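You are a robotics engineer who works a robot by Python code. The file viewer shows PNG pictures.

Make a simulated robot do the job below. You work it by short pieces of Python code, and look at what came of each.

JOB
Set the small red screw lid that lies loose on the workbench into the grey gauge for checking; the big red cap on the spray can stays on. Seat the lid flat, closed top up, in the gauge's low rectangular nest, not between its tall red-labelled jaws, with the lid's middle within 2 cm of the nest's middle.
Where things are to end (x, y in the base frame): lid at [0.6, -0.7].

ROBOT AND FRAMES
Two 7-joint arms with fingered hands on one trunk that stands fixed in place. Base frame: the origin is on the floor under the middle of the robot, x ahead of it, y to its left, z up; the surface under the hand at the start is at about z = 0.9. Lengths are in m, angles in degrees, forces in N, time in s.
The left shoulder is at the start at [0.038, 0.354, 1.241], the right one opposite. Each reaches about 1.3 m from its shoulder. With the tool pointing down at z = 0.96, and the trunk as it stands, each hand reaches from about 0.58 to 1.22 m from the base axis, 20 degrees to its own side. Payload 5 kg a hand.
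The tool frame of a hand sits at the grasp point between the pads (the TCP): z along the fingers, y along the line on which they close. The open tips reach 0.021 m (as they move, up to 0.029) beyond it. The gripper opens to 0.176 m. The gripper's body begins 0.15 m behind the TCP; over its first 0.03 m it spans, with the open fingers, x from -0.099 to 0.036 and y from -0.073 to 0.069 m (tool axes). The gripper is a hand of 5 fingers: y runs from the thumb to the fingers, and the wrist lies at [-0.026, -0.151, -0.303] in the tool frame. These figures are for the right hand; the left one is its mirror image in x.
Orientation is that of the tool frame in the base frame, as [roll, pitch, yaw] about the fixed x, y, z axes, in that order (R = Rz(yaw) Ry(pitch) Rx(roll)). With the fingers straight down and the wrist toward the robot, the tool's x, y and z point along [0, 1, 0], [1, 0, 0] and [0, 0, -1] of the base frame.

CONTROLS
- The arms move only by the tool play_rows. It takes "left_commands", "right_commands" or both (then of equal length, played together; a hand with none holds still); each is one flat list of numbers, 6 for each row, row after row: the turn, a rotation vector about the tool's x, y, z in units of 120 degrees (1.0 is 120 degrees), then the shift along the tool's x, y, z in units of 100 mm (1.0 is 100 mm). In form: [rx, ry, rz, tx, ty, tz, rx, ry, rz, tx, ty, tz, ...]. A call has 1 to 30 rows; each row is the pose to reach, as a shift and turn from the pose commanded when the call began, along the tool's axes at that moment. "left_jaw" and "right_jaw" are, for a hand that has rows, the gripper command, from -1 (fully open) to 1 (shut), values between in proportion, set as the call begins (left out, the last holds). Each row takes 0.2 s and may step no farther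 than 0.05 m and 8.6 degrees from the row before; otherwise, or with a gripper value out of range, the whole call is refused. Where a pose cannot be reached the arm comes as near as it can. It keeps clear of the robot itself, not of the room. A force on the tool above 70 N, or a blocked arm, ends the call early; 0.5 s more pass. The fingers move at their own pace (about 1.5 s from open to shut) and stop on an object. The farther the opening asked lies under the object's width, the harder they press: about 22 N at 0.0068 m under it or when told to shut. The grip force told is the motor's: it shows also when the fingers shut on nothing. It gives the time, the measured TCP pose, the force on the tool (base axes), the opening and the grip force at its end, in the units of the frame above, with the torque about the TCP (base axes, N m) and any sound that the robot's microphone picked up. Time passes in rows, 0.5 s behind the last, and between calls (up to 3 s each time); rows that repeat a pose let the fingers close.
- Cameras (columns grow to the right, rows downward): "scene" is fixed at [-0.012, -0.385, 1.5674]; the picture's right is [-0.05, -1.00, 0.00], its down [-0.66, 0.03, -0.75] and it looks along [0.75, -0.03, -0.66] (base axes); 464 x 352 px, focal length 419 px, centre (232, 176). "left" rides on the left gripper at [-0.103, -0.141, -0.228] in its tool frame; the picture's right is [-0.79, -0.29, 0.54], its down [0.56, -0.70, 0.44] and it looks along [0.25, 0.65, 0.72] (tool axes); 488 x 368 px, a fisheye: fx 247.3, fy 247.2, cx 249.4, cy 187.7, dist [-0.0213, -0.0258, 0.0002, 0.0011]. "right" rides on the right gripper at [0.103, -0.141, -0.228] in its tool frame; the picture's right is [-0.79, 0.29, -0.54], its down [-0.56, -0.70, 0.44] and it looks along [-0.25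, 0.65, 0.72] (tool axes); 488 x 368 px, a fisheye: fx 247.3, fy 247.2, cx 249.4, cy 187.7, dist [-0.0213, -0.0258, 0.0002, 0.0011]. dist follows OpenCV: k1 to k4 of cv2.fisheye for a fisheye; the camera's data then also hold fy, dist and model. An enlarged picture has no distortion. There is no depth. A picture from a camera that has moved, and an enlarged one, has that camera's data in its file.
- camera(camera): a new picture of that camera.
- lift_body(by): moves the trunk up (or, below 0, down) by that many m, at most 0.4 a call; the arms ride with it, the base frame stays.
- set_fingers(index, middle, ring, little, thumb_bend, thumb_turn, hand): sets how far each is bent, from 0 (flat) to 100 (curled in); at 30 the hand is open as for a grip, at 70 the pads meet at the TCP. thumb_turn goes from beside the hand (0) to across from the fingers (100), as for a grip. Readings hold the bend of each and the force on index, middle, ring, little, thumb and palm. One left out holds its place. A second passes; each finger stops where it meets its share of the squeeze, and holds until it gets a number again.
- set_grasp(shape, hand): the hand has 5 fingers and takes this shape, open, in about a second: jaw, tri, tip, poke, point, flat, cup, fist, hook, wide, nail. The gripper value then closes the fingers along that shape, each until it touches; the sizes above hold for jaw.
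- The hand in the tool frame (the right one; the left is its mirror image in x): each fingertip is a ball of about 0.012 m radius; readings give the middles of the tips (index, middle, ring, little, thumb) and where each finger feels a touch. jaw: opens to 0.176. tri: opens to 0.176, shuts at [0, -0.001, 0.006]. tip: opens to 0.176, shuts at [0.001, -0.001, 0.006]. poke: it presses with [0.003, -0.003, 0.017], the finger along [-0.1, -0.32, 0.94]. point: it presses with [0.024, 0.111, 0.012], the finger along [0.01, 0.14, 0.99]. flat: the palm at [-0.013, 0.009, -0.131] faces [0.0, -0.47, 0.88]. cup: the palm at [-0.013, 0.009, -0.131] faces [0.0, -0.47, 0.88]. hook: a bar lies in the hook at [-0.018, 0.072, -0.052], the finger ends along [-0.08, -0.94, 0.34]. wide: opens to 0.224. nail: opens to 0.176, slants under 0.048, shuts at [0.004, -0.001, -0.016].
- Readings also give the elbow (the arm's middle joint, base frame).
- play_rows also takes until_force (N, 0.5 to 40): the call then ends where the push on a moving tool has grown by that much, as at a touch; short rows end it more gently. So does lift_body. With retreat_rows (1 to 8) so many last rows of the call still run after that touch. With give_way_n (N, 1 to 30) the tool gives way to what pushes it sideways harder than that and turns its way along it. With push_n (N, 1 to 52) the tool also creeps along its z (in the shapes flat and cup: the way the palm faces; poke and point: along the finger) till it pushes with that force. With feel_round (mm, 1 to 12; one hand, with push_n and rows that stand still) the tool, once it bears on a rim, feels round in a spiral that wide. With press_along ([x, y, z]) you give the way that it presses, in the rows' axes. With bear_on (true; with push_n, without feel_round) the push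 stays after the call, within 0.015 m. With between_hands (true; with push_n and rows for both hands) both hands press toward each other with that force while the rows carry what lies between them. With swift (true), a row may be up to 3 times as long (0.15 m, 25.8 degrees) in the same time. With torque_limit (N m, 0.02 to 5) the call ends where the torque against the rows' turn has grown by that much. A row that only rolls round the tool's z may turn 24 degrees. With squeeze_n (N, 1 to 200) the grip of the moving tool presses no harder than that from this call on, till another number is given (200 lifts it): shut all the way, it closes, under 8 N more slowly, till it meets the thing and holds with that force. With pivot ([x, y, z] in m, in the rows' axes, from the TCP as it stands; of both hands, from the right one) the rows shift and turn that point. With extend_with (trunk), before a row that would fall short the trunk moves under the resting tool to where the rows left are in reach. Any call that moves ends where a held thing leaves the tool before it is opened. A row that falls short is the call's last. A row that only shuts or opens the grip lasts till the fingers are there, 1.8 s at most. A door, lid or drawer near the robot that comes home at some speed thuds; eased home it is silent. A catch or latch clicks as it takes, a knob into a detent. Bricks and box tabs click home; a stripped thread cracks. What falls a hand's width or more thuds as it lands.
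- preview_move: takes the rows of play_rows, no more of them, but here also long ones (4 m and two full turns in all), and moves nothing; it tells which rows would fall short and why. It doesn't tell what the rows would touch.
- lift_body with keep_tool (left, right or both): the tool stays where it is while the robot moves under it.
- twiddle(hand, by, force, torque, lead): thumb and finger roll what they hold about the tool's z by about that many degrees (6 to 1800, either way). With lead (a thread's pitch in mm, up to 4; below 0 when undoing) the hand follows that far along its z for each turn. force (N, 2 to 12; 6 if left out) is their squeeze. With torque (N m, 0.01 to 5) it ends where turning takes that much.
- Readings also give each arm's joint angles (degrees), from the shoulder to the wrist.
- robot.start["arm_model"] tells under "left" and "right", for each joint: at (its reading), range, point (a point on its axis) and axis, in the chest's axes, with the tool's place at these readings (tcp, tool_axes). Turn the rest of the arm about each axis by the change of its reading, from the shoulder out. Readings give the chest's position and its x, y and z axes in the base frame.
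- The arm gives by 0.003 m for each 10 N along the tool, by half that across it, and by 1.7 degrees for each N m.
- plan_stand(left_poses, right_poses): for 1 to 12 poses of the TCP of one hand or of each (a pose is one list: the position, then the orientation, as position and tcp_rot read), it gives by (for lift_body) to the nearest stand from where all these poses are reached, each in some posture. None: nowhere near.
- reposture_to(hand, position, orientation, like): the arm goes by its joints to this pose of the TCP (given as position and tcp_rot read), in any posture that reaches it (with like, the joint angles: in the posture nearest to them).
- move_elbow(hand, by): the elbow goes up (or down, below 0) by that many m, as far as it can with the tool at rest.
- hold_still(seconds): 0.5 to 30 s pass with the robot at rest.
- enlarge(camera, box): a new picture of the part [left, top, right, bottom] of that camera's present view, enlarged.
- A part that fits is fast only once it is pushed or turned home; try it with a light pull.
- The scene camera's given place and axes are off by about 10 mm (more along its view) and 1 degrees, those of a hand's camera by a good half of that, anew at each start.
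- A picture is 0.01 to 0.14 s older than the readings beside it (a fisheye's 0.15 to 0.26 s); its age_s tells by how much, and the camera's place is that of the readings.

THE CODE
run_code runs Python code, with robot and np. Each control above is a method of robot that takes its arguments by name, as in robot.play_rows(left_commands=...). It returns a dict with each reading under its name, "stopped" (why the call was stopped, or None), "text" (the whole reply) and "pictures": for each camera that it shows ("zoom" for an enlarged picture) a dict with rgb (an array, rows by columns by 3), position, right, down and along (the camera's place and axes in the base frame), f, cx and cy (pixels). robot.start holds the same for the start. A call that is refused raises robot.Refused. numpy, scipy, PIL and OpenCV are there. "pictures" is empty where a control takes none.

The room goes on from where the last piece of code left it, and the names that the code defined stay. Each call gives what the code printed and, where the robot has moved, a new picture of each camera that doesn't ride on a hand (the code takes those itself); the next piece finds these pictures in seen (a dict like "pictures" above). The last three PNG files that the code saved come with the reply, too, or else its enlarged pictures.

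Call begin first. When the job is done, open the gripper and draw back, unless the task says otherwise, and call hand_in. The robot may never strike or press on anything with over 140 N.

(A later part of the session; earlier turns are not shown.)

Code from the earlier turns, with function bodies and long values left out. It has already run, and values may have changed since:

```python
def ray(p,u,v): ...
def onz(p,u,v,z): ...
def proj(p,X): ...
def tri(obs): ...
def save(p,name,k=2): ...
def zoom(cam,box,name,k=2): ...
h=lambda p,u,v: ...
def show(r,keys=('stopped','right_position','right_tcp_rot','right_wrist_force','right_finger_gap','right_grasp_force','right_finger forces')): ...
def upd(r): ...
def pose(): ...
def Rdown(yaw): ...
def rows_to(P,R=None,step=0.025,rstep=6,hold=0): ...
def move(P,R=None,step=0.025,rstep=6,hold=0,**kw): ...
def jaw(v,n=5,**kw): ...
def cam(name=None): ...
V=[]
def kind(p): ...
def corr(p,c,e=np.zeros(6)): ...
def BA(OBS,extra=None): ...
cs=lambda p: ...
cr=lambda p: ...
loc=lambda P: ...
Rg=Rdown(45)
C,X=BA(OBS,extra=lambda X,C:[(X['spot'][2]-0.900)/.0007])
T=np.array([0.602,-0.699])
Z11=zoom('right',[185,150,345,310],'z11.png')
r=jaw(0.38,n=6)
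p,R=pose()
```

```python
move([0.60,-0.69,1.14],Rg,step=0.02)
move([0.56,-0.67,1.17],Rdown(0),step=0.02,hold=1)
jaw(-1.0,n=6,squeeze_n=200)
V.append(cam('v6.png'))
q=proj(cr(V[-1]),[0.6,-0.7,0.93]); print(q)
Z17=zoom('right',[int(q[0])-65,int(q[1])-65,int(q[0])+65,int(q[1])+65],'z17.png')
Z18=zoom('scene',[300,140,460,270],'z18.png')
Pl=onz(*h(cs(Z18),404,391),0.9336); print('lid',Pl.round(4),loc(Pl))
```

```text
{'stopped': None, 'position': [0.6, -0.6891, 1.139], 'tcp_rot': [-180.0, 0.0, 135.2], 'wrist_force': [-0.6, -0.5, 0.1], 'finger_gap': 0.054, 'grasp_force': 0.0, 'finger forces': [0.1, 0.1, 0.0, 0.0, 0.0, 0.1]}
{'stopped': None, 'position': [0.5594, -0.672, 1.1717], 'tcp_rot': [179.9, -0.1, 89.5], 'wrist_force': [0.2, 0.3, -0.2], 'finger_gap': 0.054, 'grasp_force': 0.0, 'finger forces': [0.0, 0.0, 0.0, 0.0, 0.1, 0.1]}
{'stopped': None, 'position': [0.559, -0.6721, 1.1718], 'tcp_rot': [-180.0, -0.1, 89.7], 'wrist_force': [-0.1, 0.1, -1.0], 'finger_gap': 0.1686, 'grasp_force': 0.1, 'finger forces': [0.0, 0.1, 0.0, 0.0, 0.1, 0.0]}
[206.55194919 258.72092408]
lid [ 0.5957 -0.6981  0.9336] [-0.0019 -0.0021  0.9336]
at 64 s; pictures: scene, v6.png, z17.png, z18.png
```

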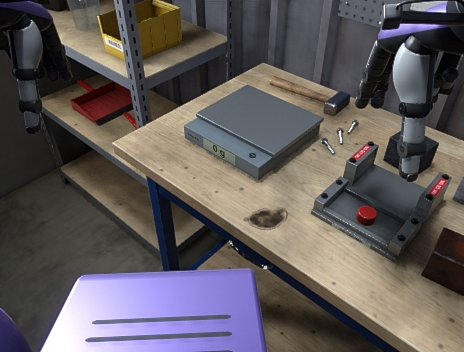

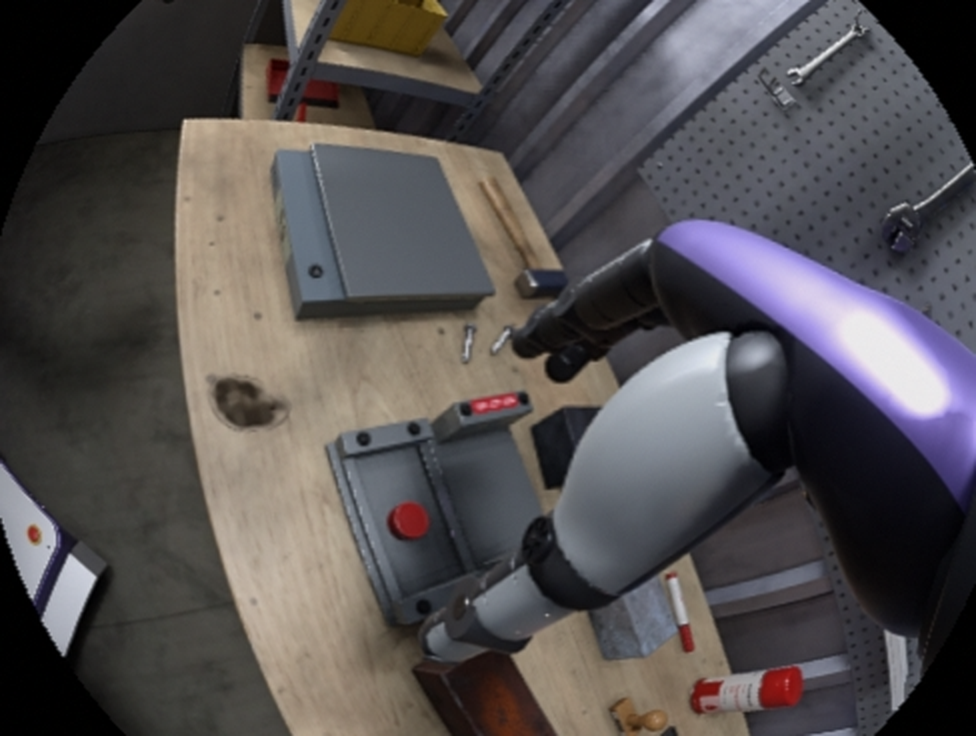

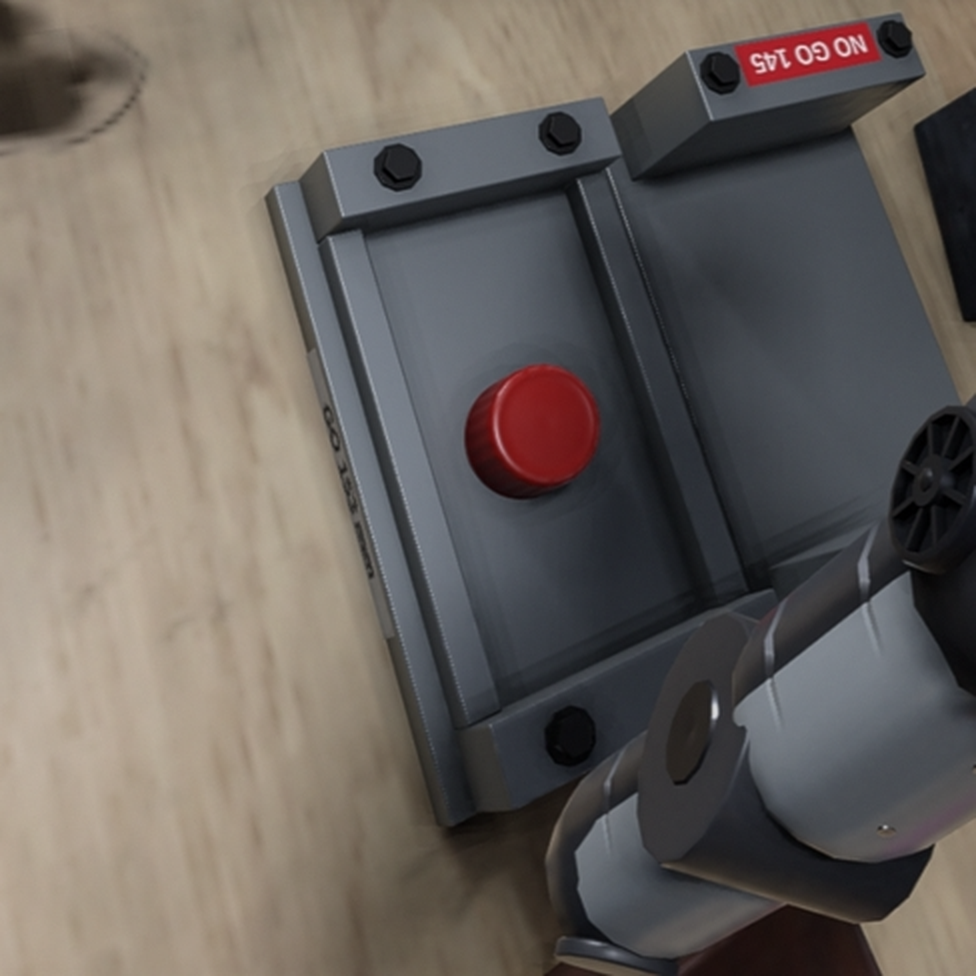

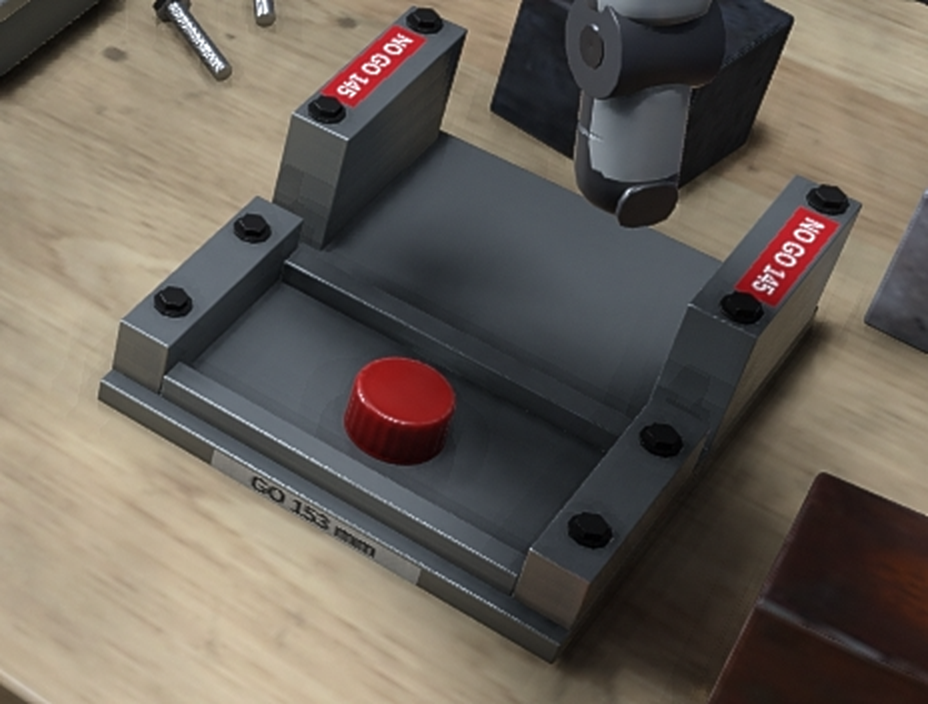

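Request:
hand_in()

```text
Handed in.
```

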